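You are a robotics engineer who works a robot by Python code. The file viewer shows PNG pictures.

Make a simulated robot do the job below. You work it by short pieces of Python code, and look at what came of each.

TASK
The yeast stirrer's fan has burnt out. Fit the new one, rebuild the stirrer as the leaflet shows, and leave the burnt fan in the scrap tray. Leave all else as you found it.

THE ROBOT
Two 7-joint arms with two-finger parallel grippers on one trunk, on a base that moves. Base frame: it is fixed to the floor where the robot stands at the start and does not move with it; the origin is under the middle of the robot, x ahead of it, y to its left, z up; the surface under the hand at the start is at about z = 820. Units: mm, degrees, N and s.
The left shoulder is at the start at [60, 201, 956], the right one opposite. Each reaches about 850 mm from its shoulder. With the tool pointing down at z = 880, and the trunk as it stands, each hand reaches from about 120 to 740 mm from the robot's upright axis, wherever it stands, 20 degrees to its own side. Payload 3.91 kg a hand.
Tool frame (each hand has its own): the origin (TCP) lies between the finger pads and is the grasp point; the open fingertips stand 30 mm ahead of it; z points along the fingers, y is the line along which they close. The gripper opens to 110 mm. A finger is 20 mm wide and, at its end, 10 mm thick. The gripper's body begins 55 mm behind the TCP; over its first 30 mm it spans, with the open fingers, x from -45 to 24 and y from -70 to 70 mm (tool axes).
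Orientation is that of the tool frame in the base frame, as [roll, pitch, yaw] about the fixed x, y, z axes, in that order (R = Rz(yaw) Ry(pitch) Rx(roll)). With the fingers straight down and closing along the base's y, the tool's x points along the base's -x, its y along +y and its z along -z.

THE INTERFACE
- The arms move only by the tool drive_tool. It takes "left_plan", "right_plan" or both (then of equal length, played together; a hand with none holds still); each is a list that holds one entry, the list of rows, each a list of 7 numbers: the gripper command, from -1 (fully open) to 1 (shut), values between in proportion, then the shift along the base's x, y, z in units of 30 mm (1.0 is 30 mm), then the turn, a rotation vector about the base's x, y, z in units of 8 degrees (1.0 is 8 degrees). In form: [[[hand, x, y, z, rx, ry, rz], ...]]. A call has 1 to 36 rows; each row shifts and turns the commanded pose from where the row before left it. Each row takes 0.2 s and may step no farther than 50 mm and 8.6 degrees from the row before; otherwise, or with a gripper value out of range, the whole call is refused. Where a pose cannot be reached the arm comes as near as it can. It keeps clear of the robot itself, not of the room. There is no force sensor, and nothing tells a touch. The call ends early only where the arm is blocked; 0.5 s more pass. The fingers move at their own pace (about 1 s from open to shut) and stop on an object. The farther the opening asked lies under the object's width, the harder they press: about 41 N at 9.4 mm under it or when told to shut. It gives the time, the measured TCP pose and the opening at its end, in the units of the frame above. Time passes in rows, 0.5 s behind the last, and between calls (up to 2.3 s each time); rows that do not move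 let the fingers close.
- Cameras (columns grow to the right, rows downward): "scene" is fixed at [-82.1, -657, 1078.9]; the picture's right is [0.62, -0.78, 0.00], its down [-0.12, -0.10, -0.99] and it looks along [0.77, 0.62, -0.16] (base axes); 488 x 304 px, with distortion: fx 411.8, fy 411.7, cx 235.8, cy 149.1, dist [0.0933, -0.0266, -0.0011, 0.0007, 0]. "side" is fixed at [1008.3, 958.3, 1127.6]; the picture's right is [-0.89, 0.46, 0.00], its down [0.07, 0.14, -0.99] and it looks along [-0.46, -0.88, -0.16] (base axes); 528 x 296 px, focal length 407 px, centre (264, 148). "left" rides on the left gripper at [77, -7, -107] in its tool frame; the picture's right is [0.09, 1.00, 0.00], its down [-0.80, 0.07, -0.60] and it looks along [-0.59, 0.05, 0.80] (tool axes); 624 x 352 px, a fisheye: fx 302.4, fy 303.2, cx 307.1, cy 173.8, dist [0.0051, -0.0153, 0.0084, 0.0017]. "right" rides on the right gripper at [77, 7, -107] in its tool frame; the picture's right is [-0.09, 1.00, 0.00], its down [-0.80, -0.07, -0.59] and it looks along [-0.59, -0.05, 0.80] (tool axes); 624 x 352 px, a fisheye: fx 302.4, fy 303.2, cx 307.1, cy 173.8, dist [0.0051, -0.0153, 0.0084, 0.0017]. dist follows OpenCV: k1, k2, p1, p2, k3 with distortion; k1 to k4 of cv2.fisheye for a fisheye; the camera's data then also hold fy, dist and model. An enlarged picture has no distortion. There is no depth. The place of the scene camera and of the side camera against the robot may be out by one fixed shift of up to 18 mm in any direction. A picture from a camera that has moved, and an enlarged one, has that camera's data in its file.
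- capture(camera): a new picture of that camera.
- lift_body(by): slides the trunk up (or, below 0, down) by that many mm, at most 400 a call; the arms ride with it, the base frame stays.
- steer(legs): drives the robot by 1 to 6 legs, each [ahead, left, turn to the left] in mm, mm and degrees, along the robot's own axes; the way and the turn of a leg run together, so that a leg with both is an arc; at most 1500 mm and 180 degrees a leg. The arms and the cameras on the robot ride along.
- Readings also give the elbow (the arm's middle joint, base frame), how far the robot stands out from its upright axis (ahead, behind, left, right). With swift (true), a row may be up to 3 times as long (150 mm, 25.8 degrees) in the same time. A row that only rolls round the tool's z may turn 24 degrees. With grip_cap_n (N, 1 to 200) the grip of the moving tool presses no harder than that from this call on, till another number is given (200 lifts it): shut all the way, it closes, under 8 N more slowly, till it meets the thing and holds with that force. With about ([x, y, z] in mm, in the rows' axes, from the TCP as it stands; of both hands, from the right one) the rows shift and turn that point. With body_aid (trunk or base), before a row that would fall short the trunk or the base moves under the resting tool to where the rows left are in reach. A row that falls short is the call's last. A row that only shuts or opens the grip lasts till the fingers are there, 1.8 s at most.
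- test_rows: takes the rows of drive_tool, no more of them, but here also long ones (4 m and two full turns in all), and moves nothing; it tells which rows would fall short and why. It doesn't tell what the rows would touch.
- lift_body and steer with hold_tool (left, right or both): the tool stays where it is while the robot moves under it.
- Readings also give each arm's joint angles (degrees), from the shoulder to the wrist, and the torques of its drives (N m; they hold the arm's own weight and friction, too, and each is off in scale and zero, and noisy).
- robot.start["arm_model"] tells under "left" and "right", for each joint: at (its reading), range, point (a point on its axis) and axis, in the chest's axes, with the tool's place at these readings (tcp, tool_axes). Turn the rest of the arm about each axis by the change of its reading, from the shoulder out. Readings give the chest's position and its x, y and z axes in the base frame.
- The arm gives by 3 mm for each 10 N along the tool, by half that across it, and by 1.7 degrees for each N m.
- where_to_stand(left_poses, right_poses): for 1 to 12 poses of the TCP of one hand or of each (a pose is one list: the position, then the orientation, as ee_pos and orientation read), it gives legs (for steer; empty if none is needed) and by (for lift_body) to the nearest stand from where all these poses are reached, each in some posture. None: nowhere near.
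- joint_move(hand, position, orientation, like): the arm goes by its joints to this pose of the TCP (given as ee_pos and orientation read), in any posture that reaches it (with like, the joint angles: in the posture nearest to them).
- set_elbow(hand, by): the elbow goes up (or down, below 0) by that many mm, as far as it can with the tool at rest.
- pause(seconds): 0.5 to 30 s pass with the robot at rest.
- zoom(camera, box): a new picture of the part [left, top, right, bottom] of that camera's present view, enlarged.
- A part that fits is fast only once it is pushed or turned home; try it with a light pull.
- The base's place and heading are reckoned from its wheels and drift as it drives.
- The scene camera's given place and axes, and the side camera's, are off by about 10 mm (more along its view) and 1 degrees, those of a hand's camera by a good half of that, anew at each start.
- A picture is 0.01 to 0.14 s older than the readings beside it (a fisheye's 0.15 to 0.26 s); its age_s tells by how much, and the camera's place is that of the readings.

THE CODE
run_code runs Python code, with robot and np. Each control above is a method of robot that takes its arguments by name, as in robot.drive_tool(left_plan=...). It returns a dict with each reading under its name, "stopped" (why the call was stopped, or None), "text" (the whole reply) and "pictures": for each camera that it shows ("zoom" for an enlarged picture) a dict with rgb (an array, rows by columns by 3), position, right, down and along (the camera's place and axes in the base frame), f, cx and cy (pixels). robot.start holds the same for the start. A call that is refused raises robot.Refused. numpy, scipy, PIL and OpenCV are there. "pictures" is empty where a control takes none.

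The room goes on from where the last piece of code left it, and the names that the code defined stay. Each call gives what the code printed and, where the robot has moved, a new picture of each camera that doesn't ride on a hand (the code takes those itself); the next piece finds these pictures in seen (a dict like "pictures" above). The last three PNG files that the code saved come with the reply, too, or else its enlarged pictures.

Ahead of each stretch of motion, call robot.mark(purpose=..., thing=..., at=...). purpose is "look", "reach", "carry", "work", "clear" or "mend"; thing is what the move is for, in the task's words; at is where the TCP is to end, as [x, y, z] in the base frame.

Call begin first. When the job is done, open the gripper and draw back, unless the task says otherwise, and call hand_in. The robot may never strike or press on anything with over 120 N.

Request:
begin()

```text
The code runs in /workdir/runs/start0.
time_s: 0.0
left_ee_pos: [436.5, 84.6, 1077.5]
left_orientation: [179.9, -0.1, -180.0]
left_grip_width: 109.7
left_joint angles: [-28.5, 22.2, 3.0, 76.0, -18.2, 92.5, 32.2]
left_joint torques: [-3.23, -9.04, 1.65, -5.94, 0.02, -0.1, 0.02]
left_elbow: [171.9, 250.9, 1272.3]
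right_ee_pos: [347.0, -278.4, 1073.7]
right_orientation: [-179.9, -0.1, 180.0]
right_grip_width: 109.9
right_joint angles: [-12.8, -3.9, -4.8, 95.2, -20.2, 91.6, 8.0]
right_joint torques: [-2.1, -3.41, 2.27, -8.89, 0.01, -0.01, -0.02]
right_elbow: [36.7, -321.2, 1269.9]
trunk travel left (down, up): [-400.0, 190.0]
robot x, y, heading: [-1.2, -2.0, 0.0]
stands out: [489.0, 287.0, 327.0, 388.0]
chest position: [2.1, -0.7, 955.8]
chest axes: [[1.0, 0.0, -0.0013], [0.0, 1.0, 0.0004], [0.0013, -0.0004, 1.0]]
at 0 s; pictures: scene, side
```

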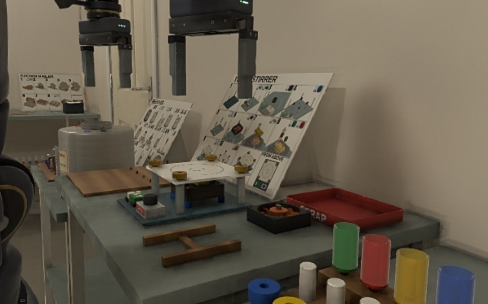

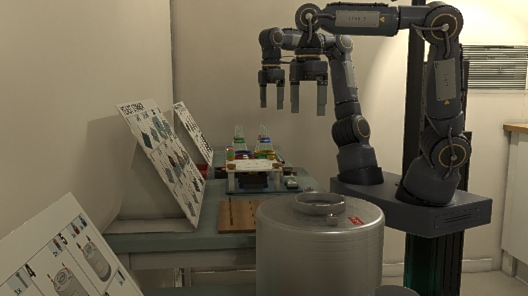

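```python
from PIL import Image
import json
def save(p,name,scale=1):
    im=Image.fromarray(np.asarray(p['rgb']).astype(np.uint8))
    if scale!=1: im=im.resize((int(im.width*scale),int(im.height*scale)),Image.LANCZOS)
    im.save(name)
print(robot.start.keys())
print(robot.start['arm_model'])
L0=robot.capture(camera='left');R0=robot.capture(camera='right')
print(L0['text'])
for k,v in L0['pictures']['left'].items():
    if k!='rgb': print(k,v)
save(L0['pictures']['left'],'l.png',2);save(R0['pictures']['right'],'r.png',2)
z=robot.zoom(camera='scene',box=[190,60,350,210])
print({k:v for k,v in z['pictures']['zoom'].items() if k!='rgb'}, z['pictures']['zoom']['rgb'].shape)
save(z['pictures']['zoom'],'z.png')
```

```text
dict_keys(['stopped', 'text', 'time_s', 'left_ee_pos', 'left_orientation', 'left_grip_width', 'left_joint angles', 'left_joint torques', 'left_elbow', 'right_ee_pos', 'right_orientation', 'right_grip_width', 'right_joint angles', 'right_joint torques', 'right_elbow', 'trunk travel left (down, up)', 'robot x, y, heading', 'stands out', 'chest position', 'chest axes', 'pictures', 'arm_model'])
{'left': {'at': [-28.46, 22.2, 2.98, 76.01, -18.19, 92.45, 32.24], 'range': [[-129.0, 129.0], [-84.0, 118.0], [-147.0, 147.0], [2.0, 152.0], [-164.0, 164.0], [-115.0, 115.0], [-172.0, 172.0]], 'point': [[58.9, 146.6, -150.9], [58.7, 201.8, 0.2], [92.3, 216.9, 94.7], [170.6, 252.1, 315.2], [255.0, 198.9, 319.6], [434.2, 85.8, 329.1], [434.3, 85.8, 259.1]], 'axis': [[-0.0012, 0.3433, 0.9392], [0.477, 0.8257, -0.3012], [-0.331, -0.1487, -0.9319], [0.5187, 0.7962, -0.3113], [-0.8449, 0.5331, -0.0445], [0.5336, 0.8458, 0.0005], [-0.0017, 0.0004, 1.0]], 'slides': [False, False, False, False, False, False, False], 'tcp': [434.6, 85.7, 124.1], 'tool_axes': [[-1.0, 0.0001, -0.0017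], [0.0001, 1.0, -0.0004], [0.0017, -0.0004, -1.0]]}, 'right': {'at': [-12.84, -3.91, -4.76, 95.16, -20.17, 91.57, 8.04], 'range': [[-129.0, 129.0], [-84.0, 118.0], [-147.0, 147.0], [2.0, 152.0], [-164.0, 164.0], [-115.0, 115.0], [-172.0, 172.0]], 'point': [[58.9, -145.9, -150.8], [58.7, -201.0, 0.4], [51.9, -237.1, 94.9], [35.8, -321.3, 315.4], [134.6, -307.3, 318.3], [344.6, -277.7, 324.5], [344.8, -277.7, 254.5]], 'axis': [[0.0012, 0.3425, -0.9395], [-0.2227, 0.916, 0.3336], [-0.0678, -0.3559, 0.9321], [-0.1411, 0.9282, 0.3442], [0.9898, 0.1398, 0.0289], [-0.1398, 0.9902, -0.0005], [0.0016, -0.0003, -1.0]], 'slides': [False, False, False, False, False, False, False], 'tcp': [345.0, -277.7, 119.4], 'tool_axes': [[-1.0, 0.0, -0.0016], [0.0, 1.0, -0.0003], [0.0016, -0.0003, -1.0]]}}
taken
position [ 359.8   77.3 1185.4]
right [-0.0898  0.9959  0.0027]
down [0.8018 0.0707 0.5935]
along [ 0.5908  0.0554 -0.8048]
f 302.4
cx 307.1
cy 173.8
fy 303.2
dist [ 0.0051 -0.0153  0.0084  0.0017]
model fisheye
age_s 0.229
{'position': array([ -82.1, -657. , 1078.9]), 'right': array([ 0.6229, -0.7823,  0.    ]), 'down': array([-0.1227, -0.0977, -0.9876]), 'along': array([ 0.7726,  0.6152, -0.1568]), 'f': 849.7, 'cx': 174.2, 'cy': 182.7, 'age_s': 0.049} (308, 488, 3)
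at 0 s; pictures: l.png, r.png, z.png
```

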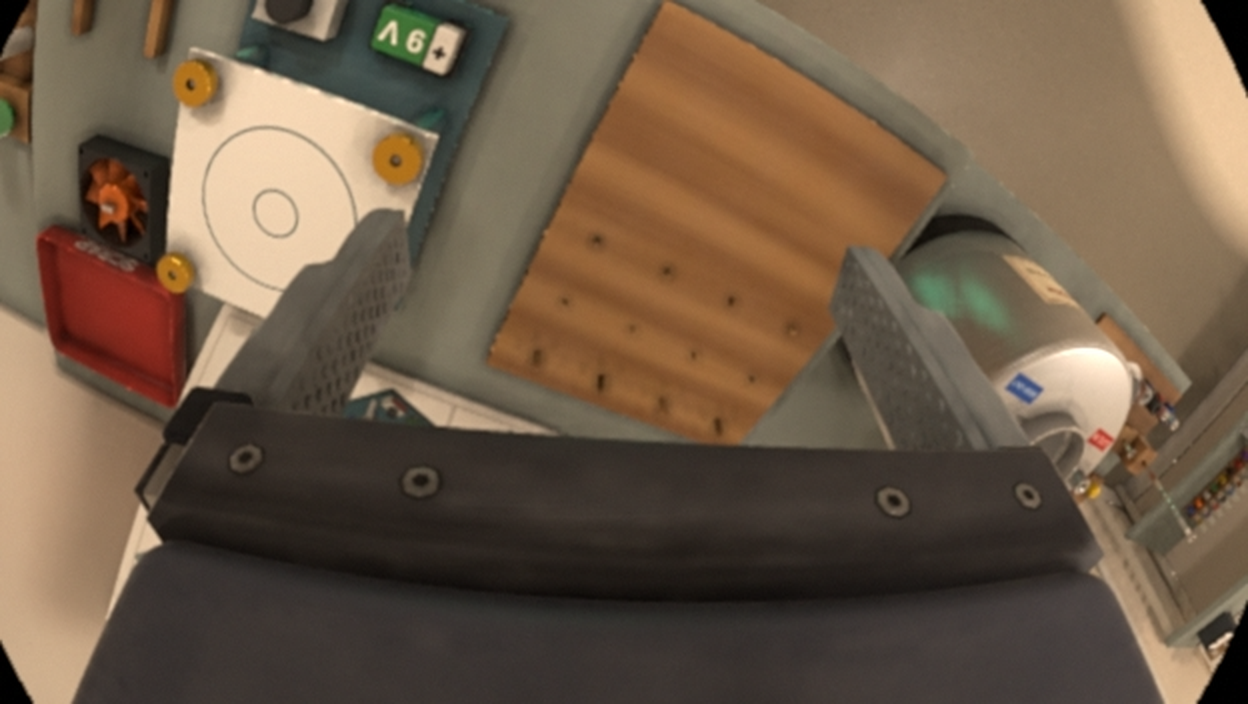

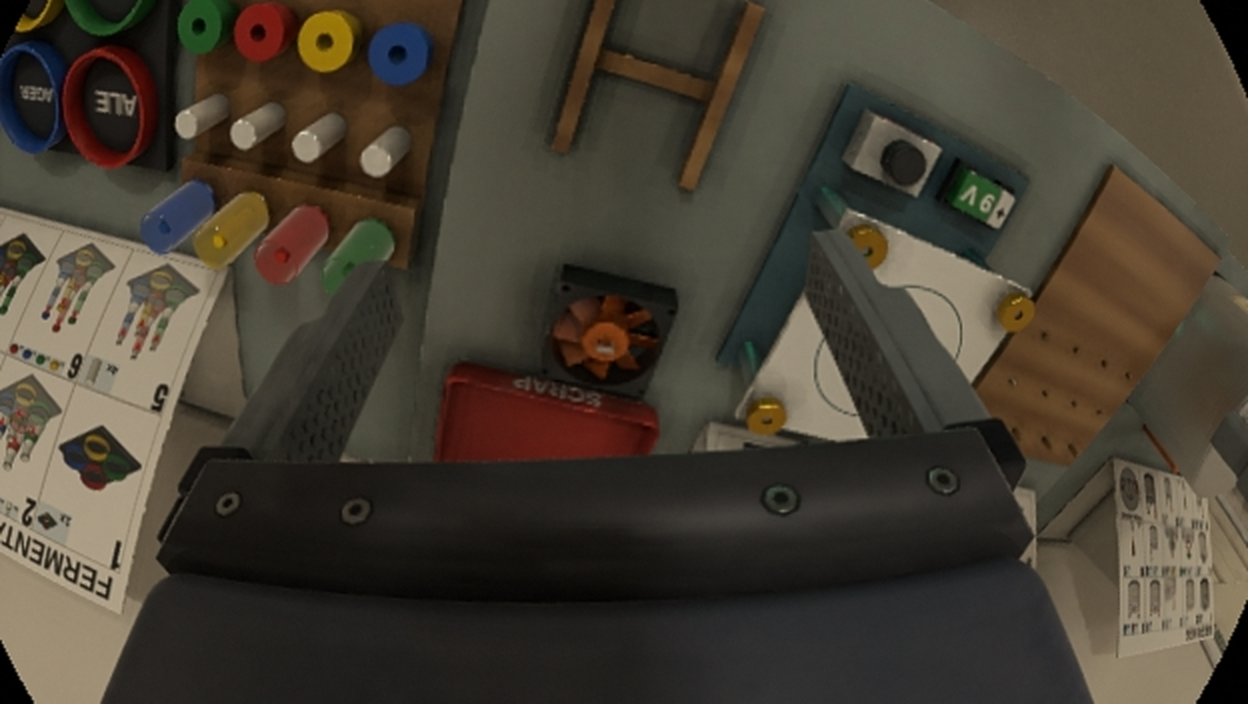

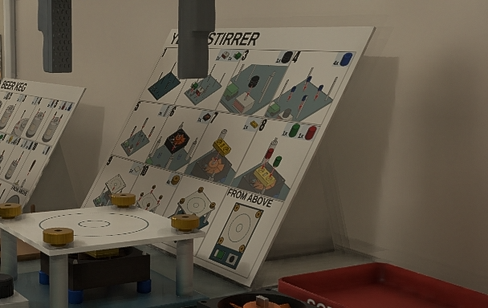

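```python
def zoom(cam,box,name,scale=2):
    z=robot.zoom(camera=cam,box=box)['pictures']['zoom']
    save(z,name,scale); return z
zoom('scene',[255,78,335,128],'a.png',2.5)
zoom('scene',[235,110,315,160],'b.png',2.5)
zoom('scene',[225,145,305,200],'c.png',2.5)
```

```text
at 0 s; pictures: a.png, b.png, c.png
```

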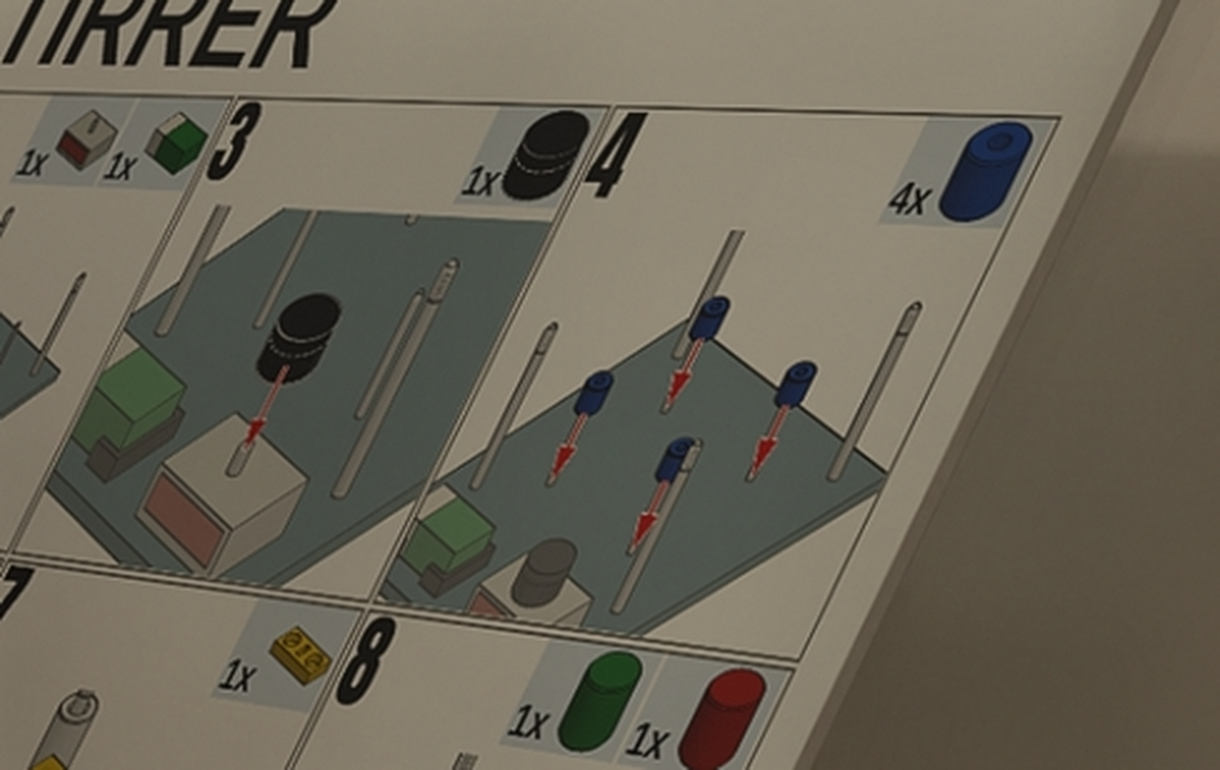

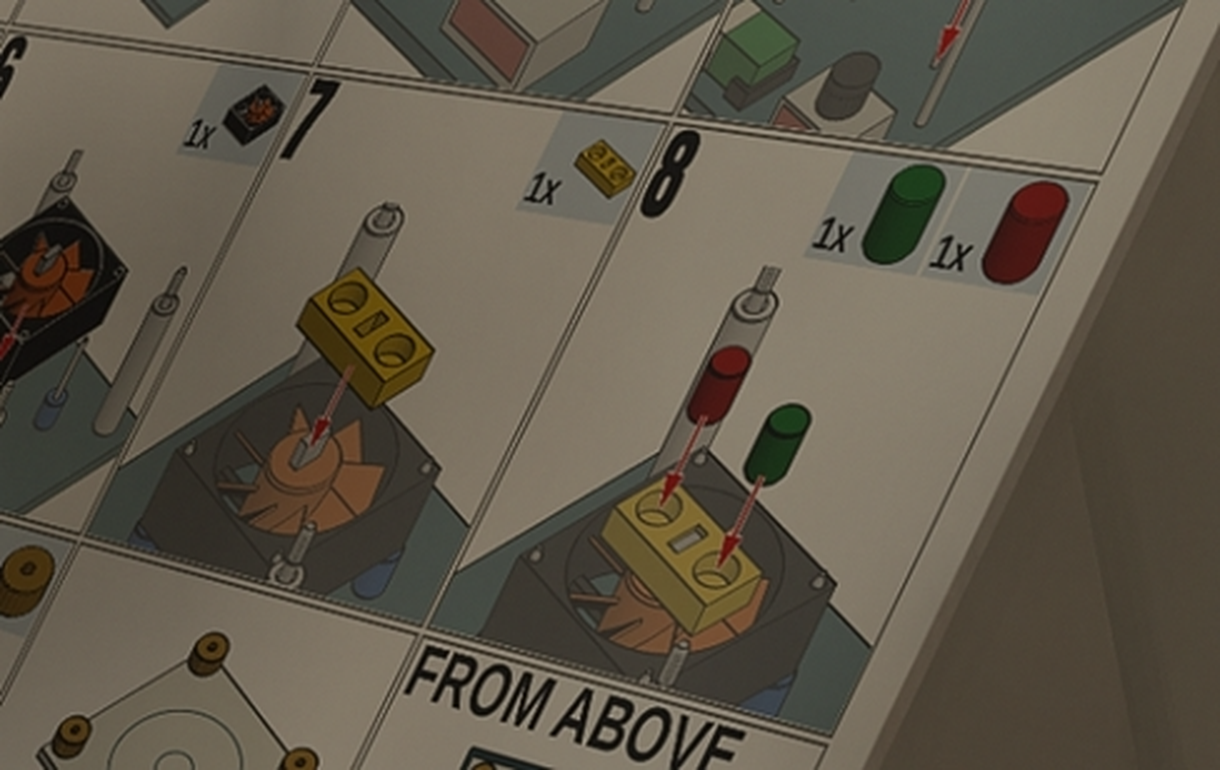

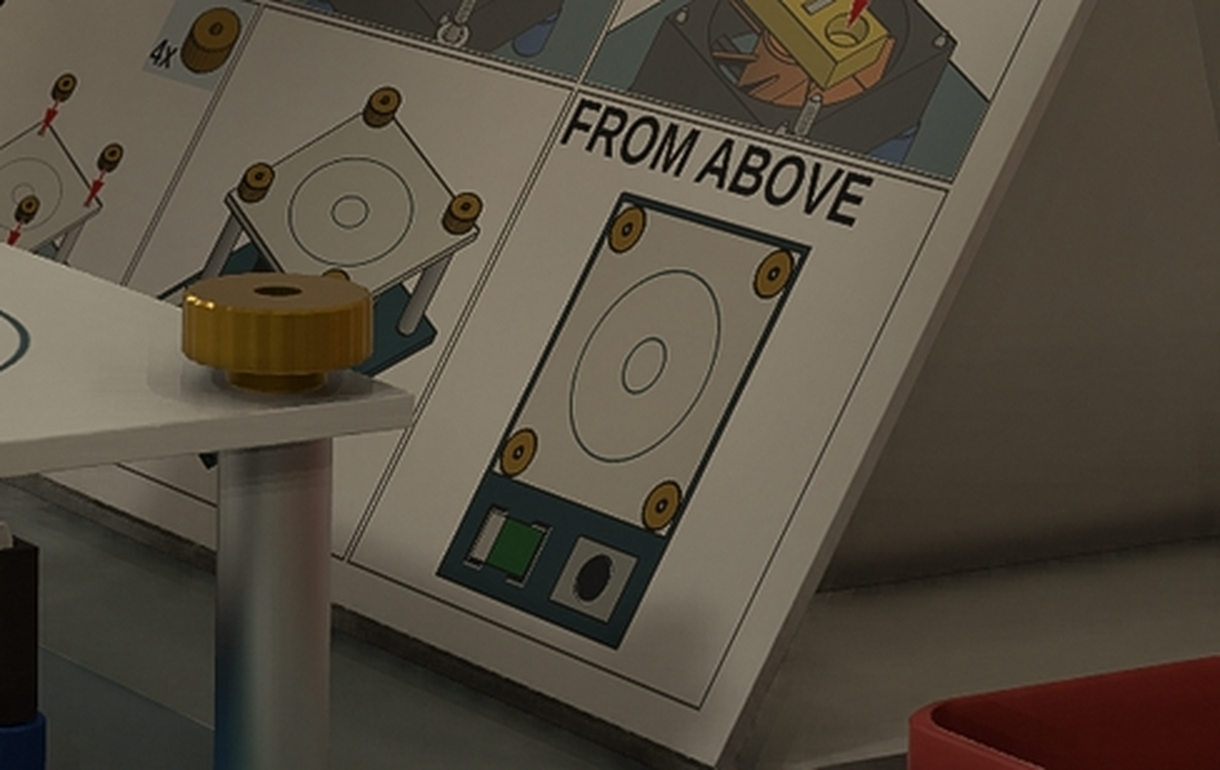

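```python
zoom('scene',[200,72,280,122],'a.png',2.5)
zoom('scene',[195,105,275,155],'b.png',2.5)
zoom('scene',[185,135,265,185],'c.png',2.5)
```

```text
at 0 s; pictures: a.png, b.png, c.png
```

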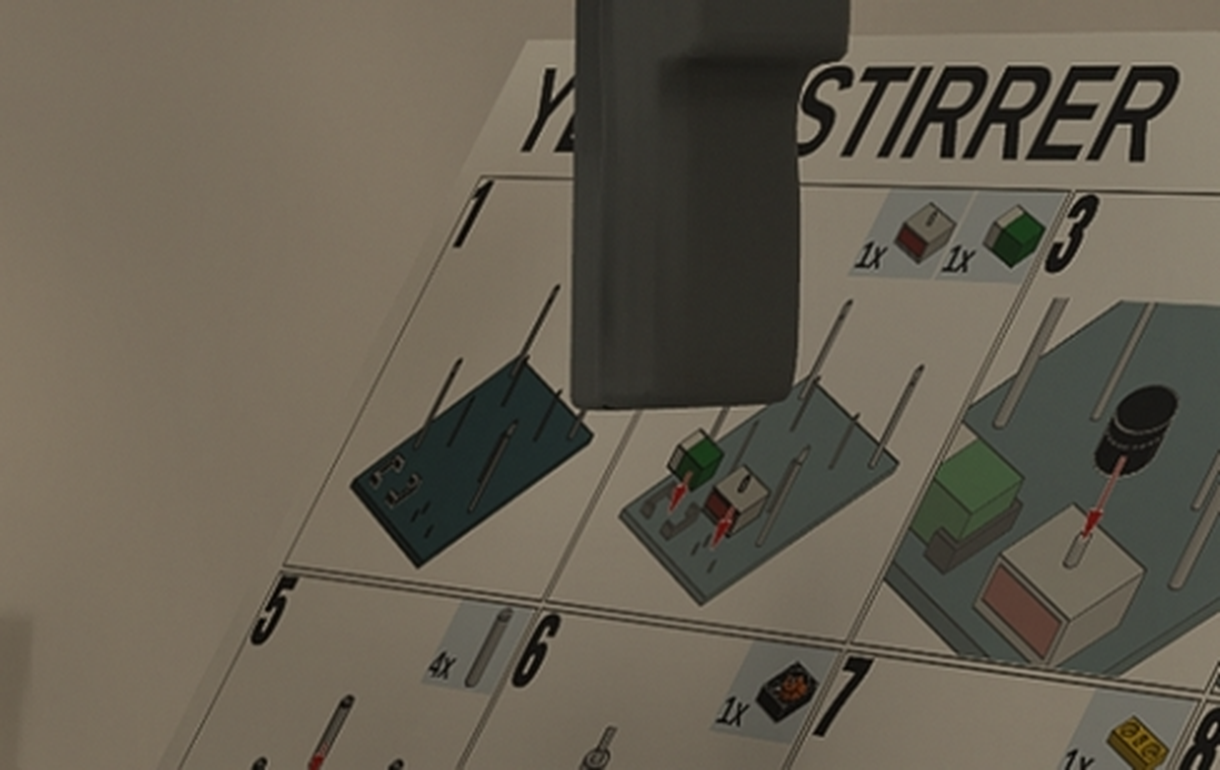

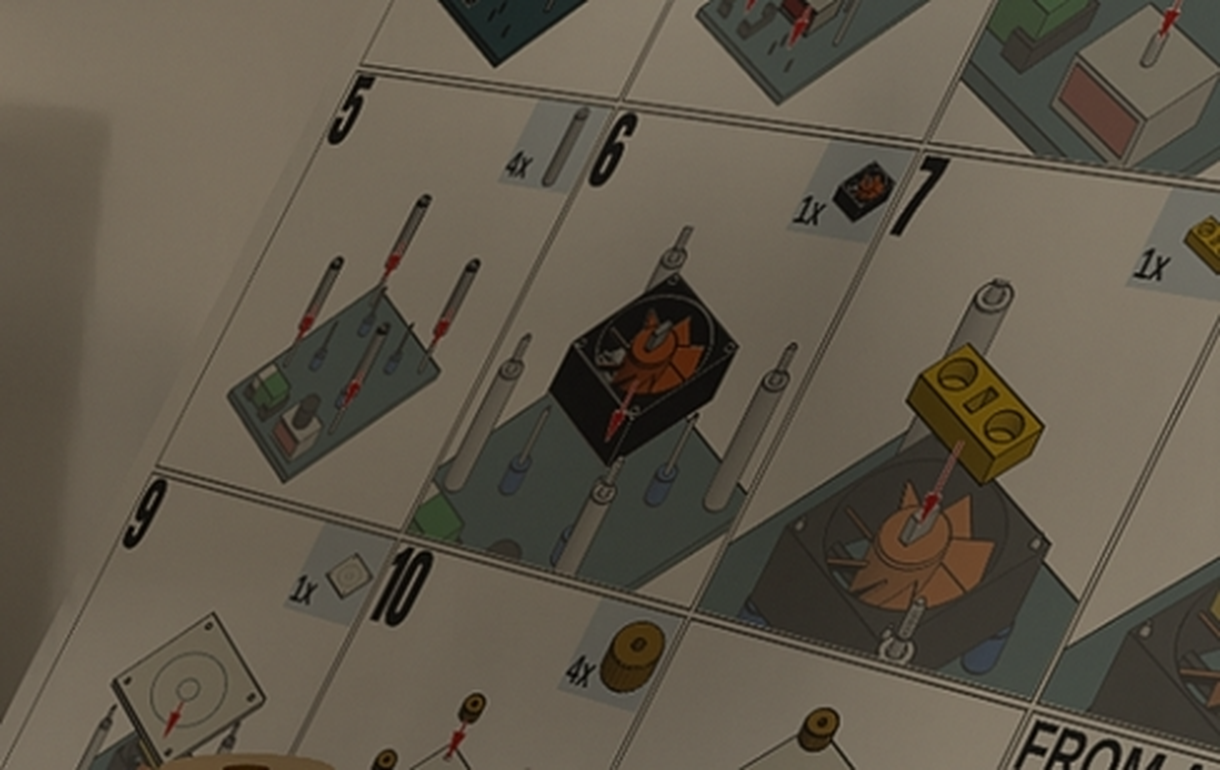

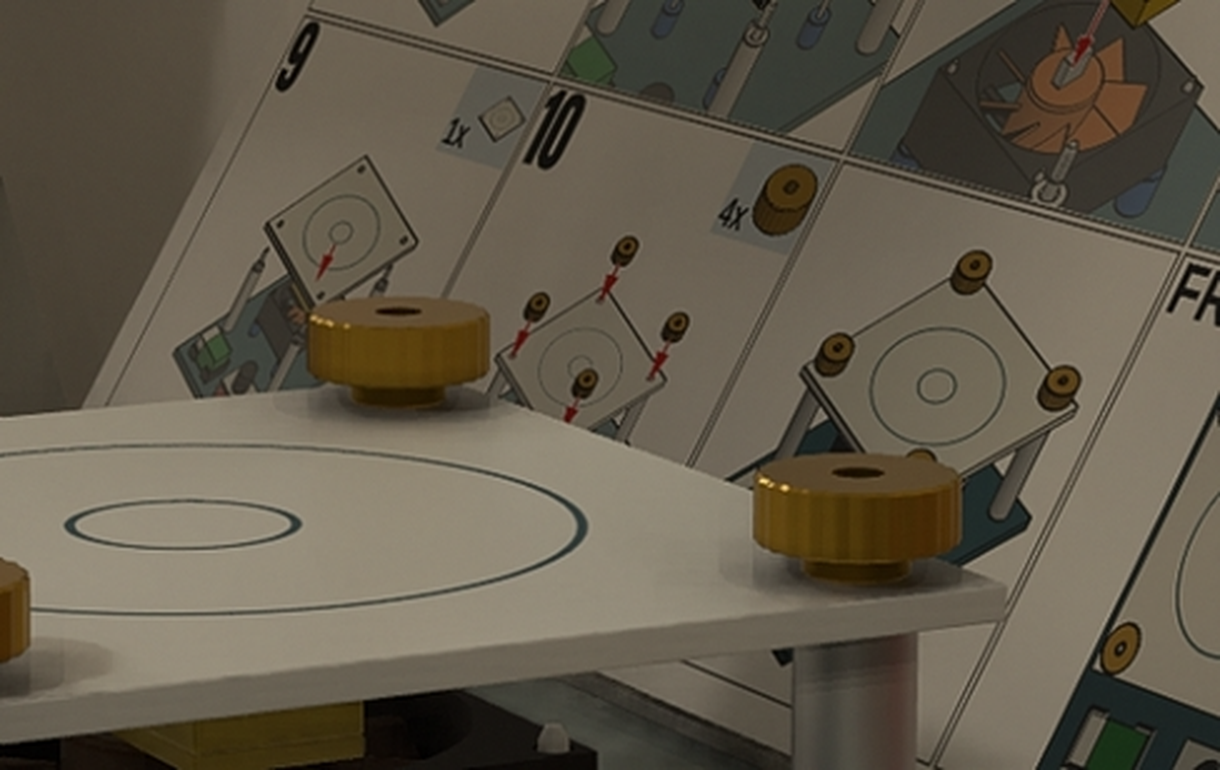

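```python
zoom('scene',[115,150,255,235],'a.png',2.5)
zoom('scene',[160,160,240,215],'b.png',2.5)
zoom('side',[215,145,310,200],'c.png',2.5)
```

```text
at 0 s; pictures: a.png, b.png, c.png
```

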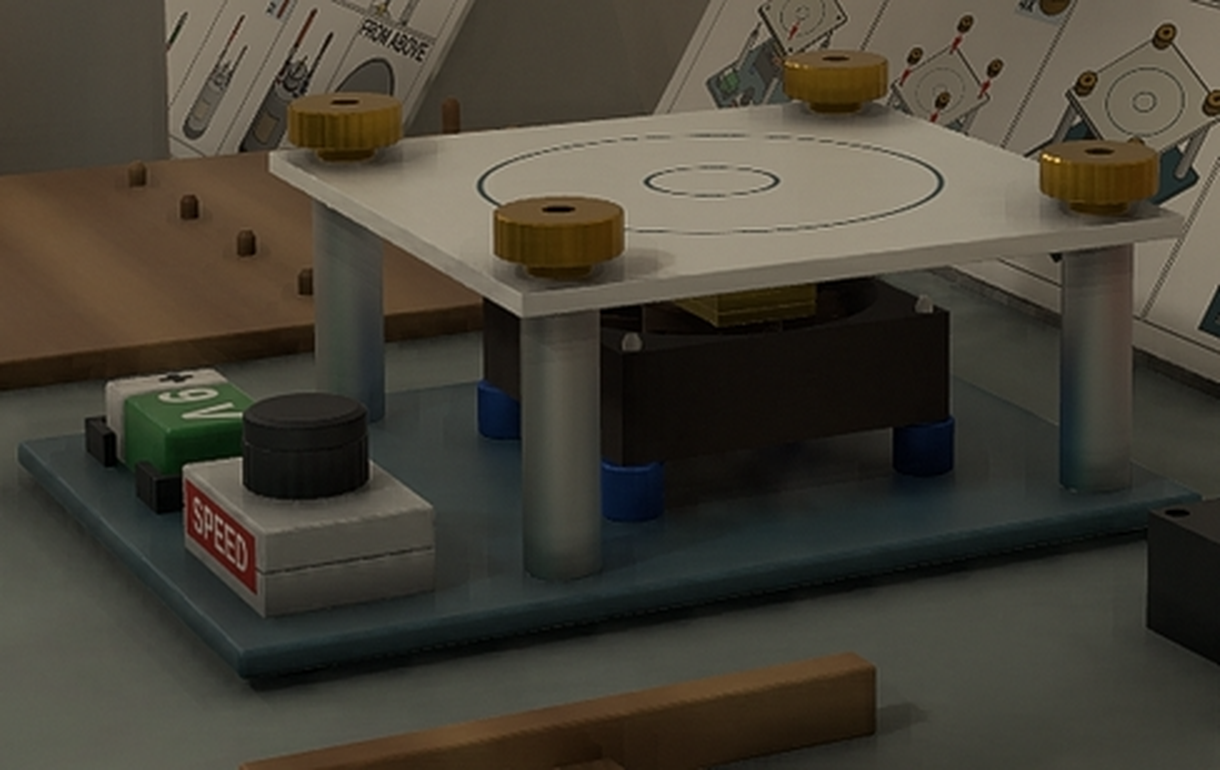

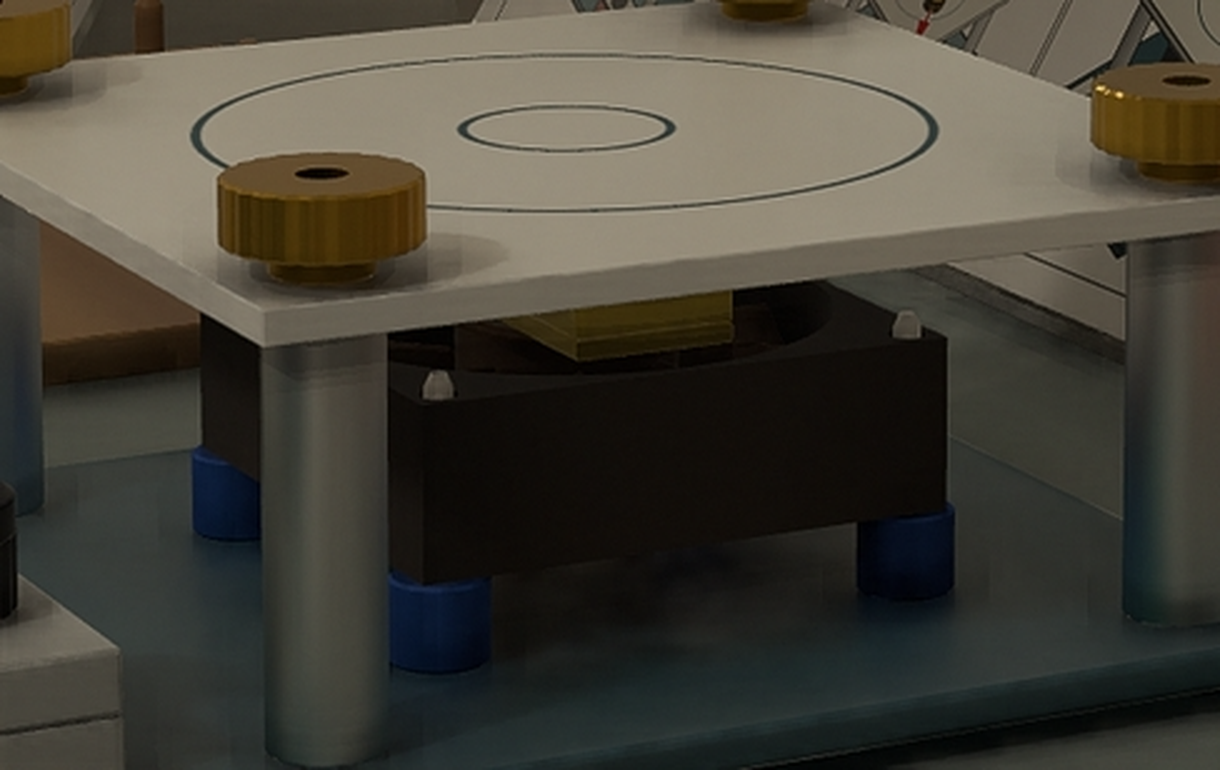

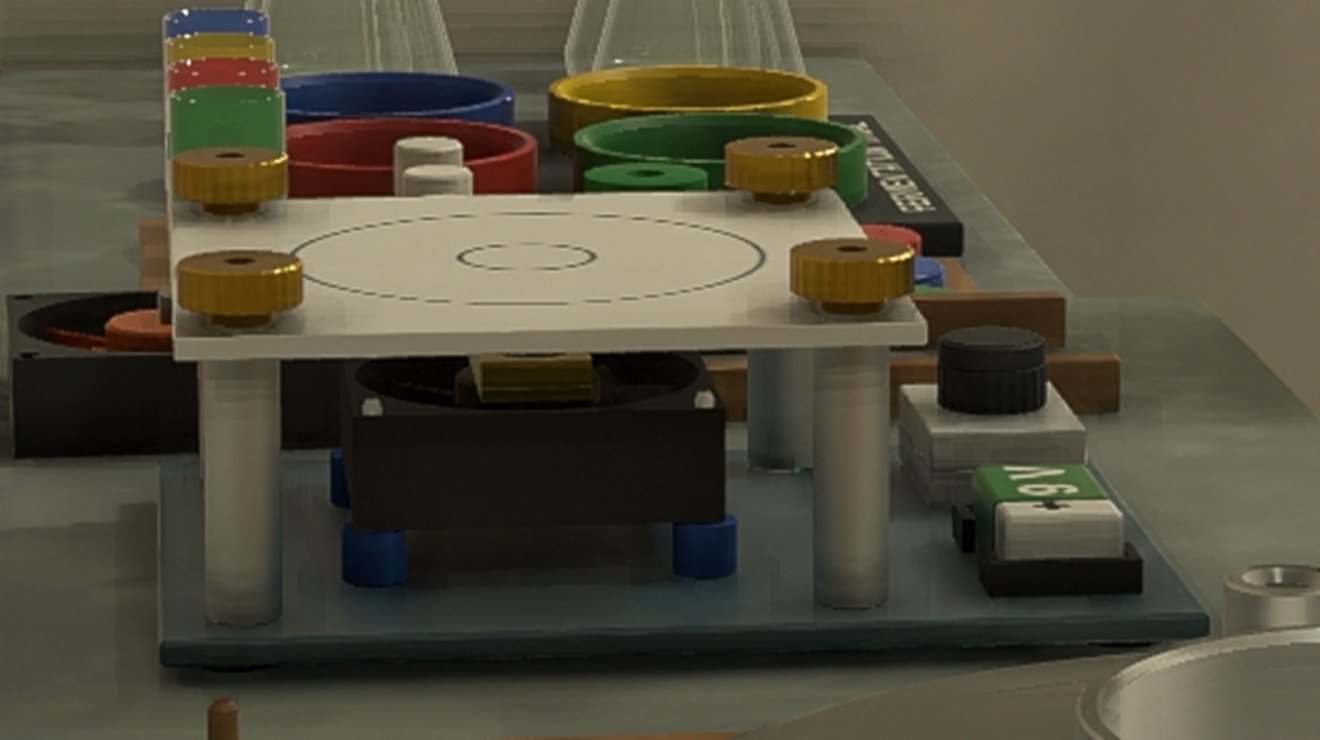

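```python
zl1=zoom('left',[230,90,440,230],'a.png',2)
zl2=zoom('left',[60,0,270,170],'b.png',2)
zr1=zoom('right',[250,120,360,210],'c.png',2)
print({k:v for k,v in zl1.items() if k!='rgb'},zl1['rgb'].shape)
```

```text
{'position': array([ 359.8,   77.3, 1185.4]), 'right': array([-0.0898,  0.9959,  0.0027]), 'down': array([0.8018, 0.0707, 0.5935]), 'along': array([ 0.5908,  0.0554, -0.8048]), 'f': 830.9, 'cx': 222.2, 'cy': 354.7, 'age_s': 0.229} (624, 624, 3)
at 0 s; pictures: a.png, b.png, c.png
```

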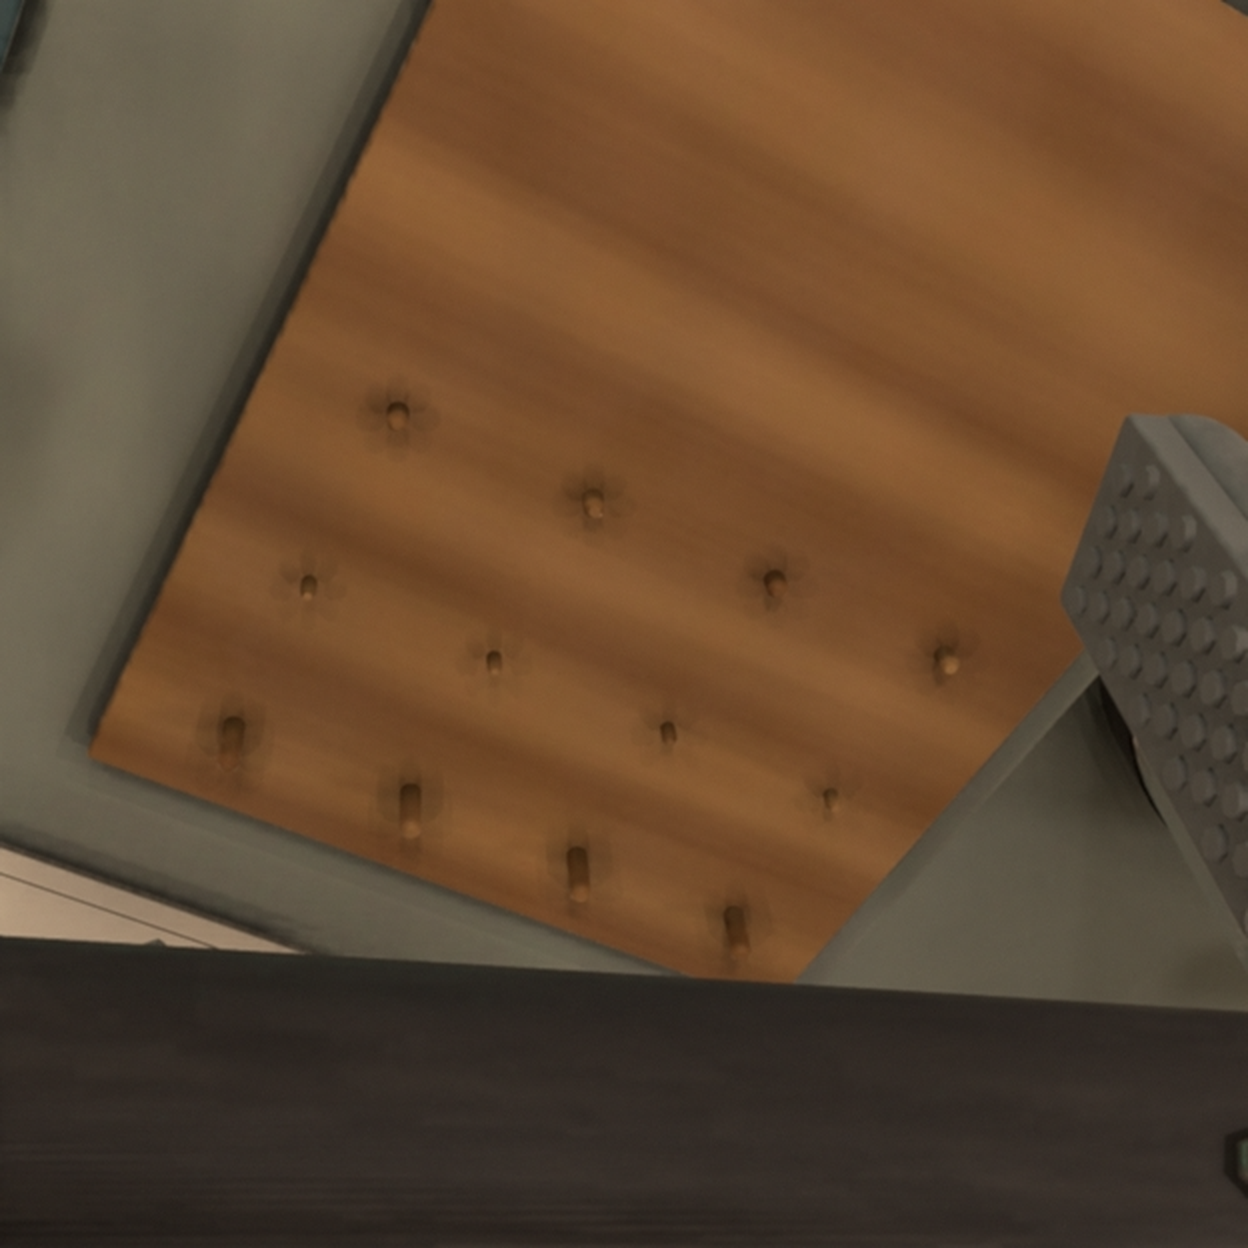

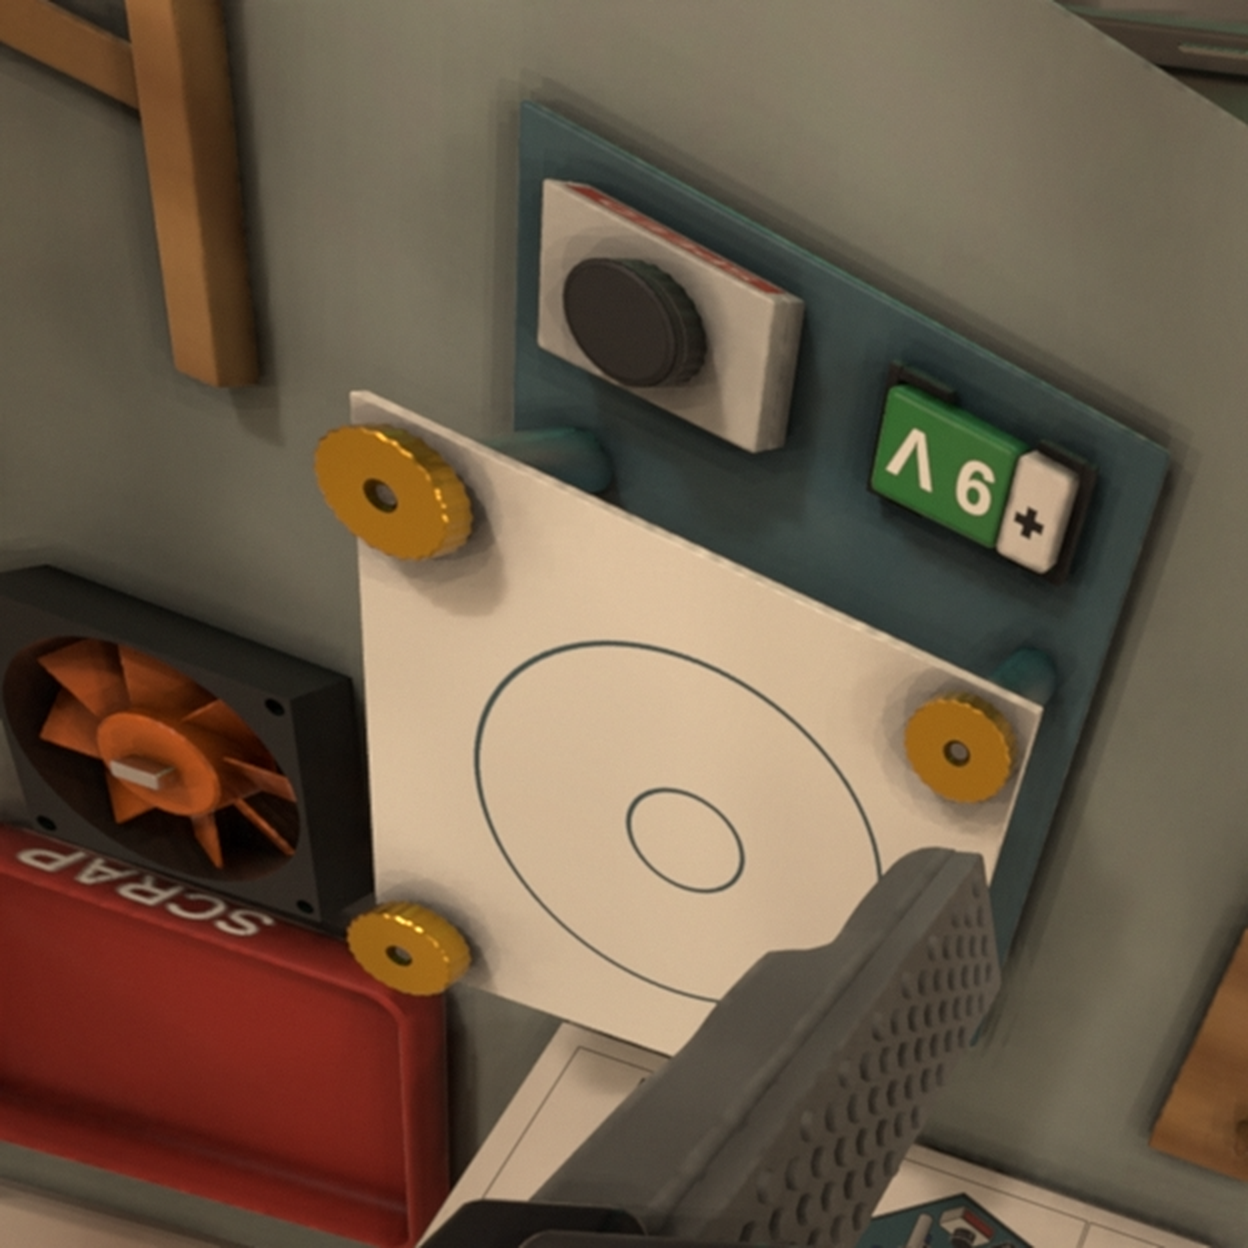

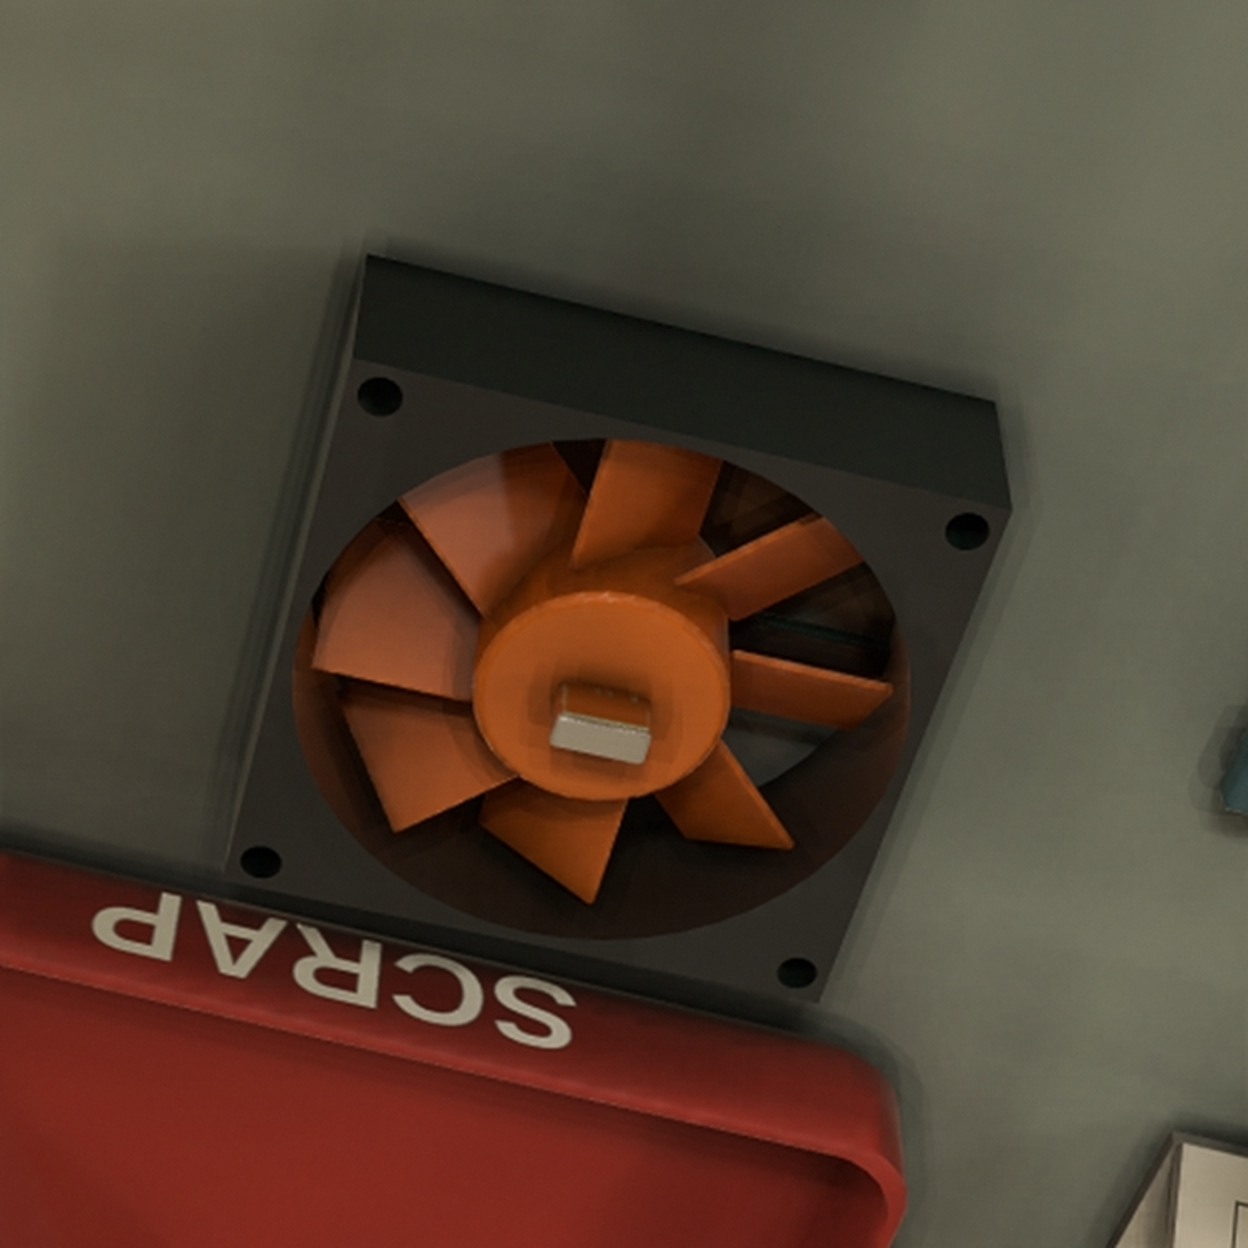

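```python
import cv2
from scipy.spatial.transform import Rotation as Rot
from scipy.optimize import least_squares
from PIL import ImageDraw
np.set_printoptions(precision=2,suppress=True,linewidth=160)
def camR(p): 
    M=np.array([p['right'],p['down'],p['along']],float).T
    u,s,vt=np.linalg.svd(M); return u@vt
def ray_cam(p,u,v):
    fy=p.get('fy',p['f'])
    x=(u-p['cx'])/p['f'];y=(v-p['cy'])/fy
    if p.get('model')=='fisheye':
        k=p['dist'];td=np.hypot(x,y);t=td
        for i in range(20): t=td/(1+k[0]*t**2+k[1]*t**4+k[2]*t**6+k[3]*t**8)
        s=np.sin(t)/max(td,1e-9); d=np.array([x*s,y*s,np.cos(t)])
    elif 'dist' in p and p['dist'] is not None:
        q=cv2.undistortPoints(np.array([[[x,y]]],float),np.eye(3),np.array(p['dist'],float))[0,0]; d=np.array([q[0],q[1],1])
    else: d=np.array([x,y,1.])
    return d/np.linalg.norm(d)
def proj_cam(p,c):
    c=np.atleast_2d(c);fy=p.get('fy',p['f'])
    if p.get('model')=='fisheye':
        k=p['dist'];r=np.hypot(c[:,0],c[:,1]);t=np.arctan2(r,c[:,2]);td=t*(1+k[0]*t**2+k[1]*t**4+k[2]*t**6+k[3]*t**8)
        x=c[:,0]/np.maximum(r,1e-9)*td;y=c[:,1]/np.maximum(r,1e-9)*td
    else:
        x=c[:,0]/c[:,2];y=c[:,1]/c[:,2]
        if 'dist' in p and p['dist'] is not None:
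            k1,k2,p1,p2,k3=p['dist'];r2=x*x+y*y;g=1+k1*r2+k2*r2**2+k3*r2**3
            x,y=x*g+2*p1*x*y+p2*(r2+2*x*x),y*g+p1*(r2+2*y*y)+2*p2*x*y
    return np.c_[x*p['f']+p['cx'],y*fy+p['cy']]
def ray0(p,u,v): return np.array(p['position'],float),camR(p)@ray_cam(p,u,v)
def tri(rays):
    A=np.zeros((3,3));b=np.zeros(3)
    for o,d in rays:
        M=np.eye(3)-np.outer(d,d);A+=M;b+=M@o
    X=np.linalg.solve(A,b)
    return X,[round(float(np.linalg.norm(np.cross(X-o,d))),2) for o,d in rays]
def onz(r,z): o,d=r; return o+d*(z-o[2])/d[2]
l0=L0['pictures']['left'];r0=R0['pictures']['right']
sc0=robot.start['pictures']['scene'];sd0=robot.start['pictures']['side']
print({k:v for k,v in sc0.items() if k!='rgb'});print({k:v for k,v in sd0.items() if k!='rgb'});print({k:v for k,v in r0.items() if k!='rgb'})
zs=robot.zoom(camera='scene',box=[115,150,255,235])['pictures']['zoom'];zd=robot.zoom(camera='side',box=[215,145,310,200])['pictures']['zoom']
pts={'nFR':[(zs,559/2.5,209/2.5),(zd,781/2.5,146/2.5),(zl2,380/2,494/2)],
'nFL':[(zs,345/2.5,102/2.5),(zd,853/2.5,249/2.5),(zl2,957/2,753/2),(r0,1016/2,314/2)],
'nBR':[(zs,1099/2.5,151/2.5),(zd,230/2.5,156/2.5),(zl2,398/2,955/2),(r0,766/2,417/2)],
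'nBL':[(zs,836/2.5,59/2.5),(zd,240/2.5,261/2.5)],
'pFR':[(zs,524/2.5,294/2.5),(zl2,351/2,392/2)],
'pFL':[(zs,270/2.5,153/2.5),(zd,926/2.5,322/2.5),(zl2,1041/2,711/2)],
'bFR':[(zs,243/2.5,655/2.5),(zl2,524/2,102/2),(r0,849/2,85/2)],
'bFL':[(zs,20/2.5,442/2.5),(zd,1208/2.5,615/2.5),(zl2,1168/2,455/2),(r0,1028/2,180/2)],
'fFL':[(zl2,274/2,706/2),(zr1,967/2,531/2),(zs,1177/2.5,513/2.5)],
'fBL':[(zl2,305/2,906/2),(zr1,797/2,972/2)],
'fBR':[(zl2,46/2,823/2),(zr1,260/2,861/2)]}
for k,v in pts.items(): print(k,*tri([ray0(*a) for a in v]))
```

```text
{'position': array([ -82.1, -657. , 1078.9]), 'right': array([ 0.62, -0.78,  0.  ]), 'down': array([-0.12, -0.1 , -0.99]), 'along': array([ 0.77,  0.62, -0.16]), 'f': 411.8, 'cx': 235.8, 'cy': 149.1, 'fy': 411.7, 'dist': array([ 0.09, -0.03, -0.  ,  0.  ,  0.  ]), 'model': 'radial', 'age_s': 0.049}
{'position': array([1008.3,  958.3, 1127.6]), 'right': array([-0.89,  0.46,  0.  ]), 'down': array([ 0.07,  0.14, -0.99]), 'along': array([-0.46, -0.88, -0.16]), 'f': 406.6, 'cx': 264.0, 'cy': 148.0, 'age_s': 0.051}
{'position': array([ 269.9, -271.9, 1180.6]), 'right': array([ 0.09,  1.  , -0.  ]), 'down': array([ 0.8 , -0.07,  0.59]), 'along': array([ 0.59, -0.05, -0.8 ]), 'f': 302.4, 'cx': 307.1, 'cy': 173.8, 'fy': 303.2, 'dist': array([ 0.01, -0.02,  0.01,  0.  ]), 'model': 'fisheye', 'age_s': 0.192}
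nFR [ 413.71 -133.07  914.37] [9.32, 10.2, 3.84]
nFL [460.34 -23.18 911.71] [15.26, 8.84, 3.65, 13.56]
nBR [ 529.52 -189.28  911.5 ] [13.71, 9.29, 3.62, 10.62]
nBL [591.04 -44.71 915.03] [7.37, 7.37]
pFR [ 395.12 -140.41  909.13] [3.15, 3.15]
pFL [451.81   1.88 902.03] [10.22, 10.02, 4.24]
bFR [ 339.85 -130.95  842.76] [8.24, 6.91, 11.57]
bFL [399.56  21.32 836.09] [15.48, 8.79, 3.32, 13.97]
fFL [ 481.69 -244.71  859.29] [7.51, 9.35, 6.67]
fBL [ 558.71 -277.24  841.13] [2.33, 2.33]
fBR [ 533.88 -345.08  842.19] [1.64, 1.64]
at 0 s; pictures: 017_zoom.png, 018_zoom.png
```

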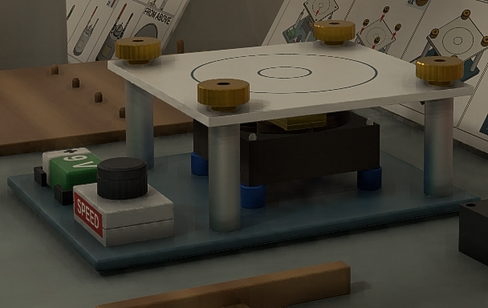

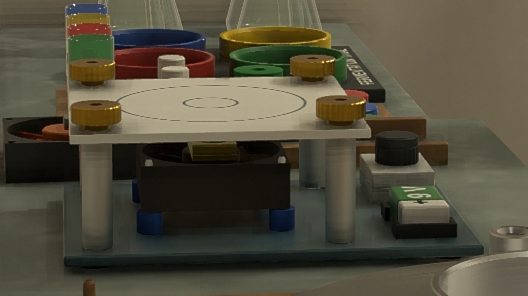

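```python
Z={}
def zm(key,cam,box,name=None,scale=2):
    res=robot.zoom(camera=cam,box=[float(b) for b in box]); z=res['pictures']['zoom']; z['cam']=cam; z['res']={k:v for k,v in res.items() if k!='pictures'}
    Z[key]=z
    if name: save(z,name,scale)
    return z
zm('sR','scene',[160,55,270,110],'a.png',2.5)
zm('sL','scene',[65,50,146,100],'b.png',2.5)
zm('dF','side',[250,72,338,122],'c.png',2.5)
print(Z['sR']['res'])
```

```text
{'stopped': None, 'text': '4.45 times; it has an f, cx and cy of its own', '4.45 times; it has an f, cx and cy of its own': ''}
at 0 s; pictures: a.png, b.png, c.png
```

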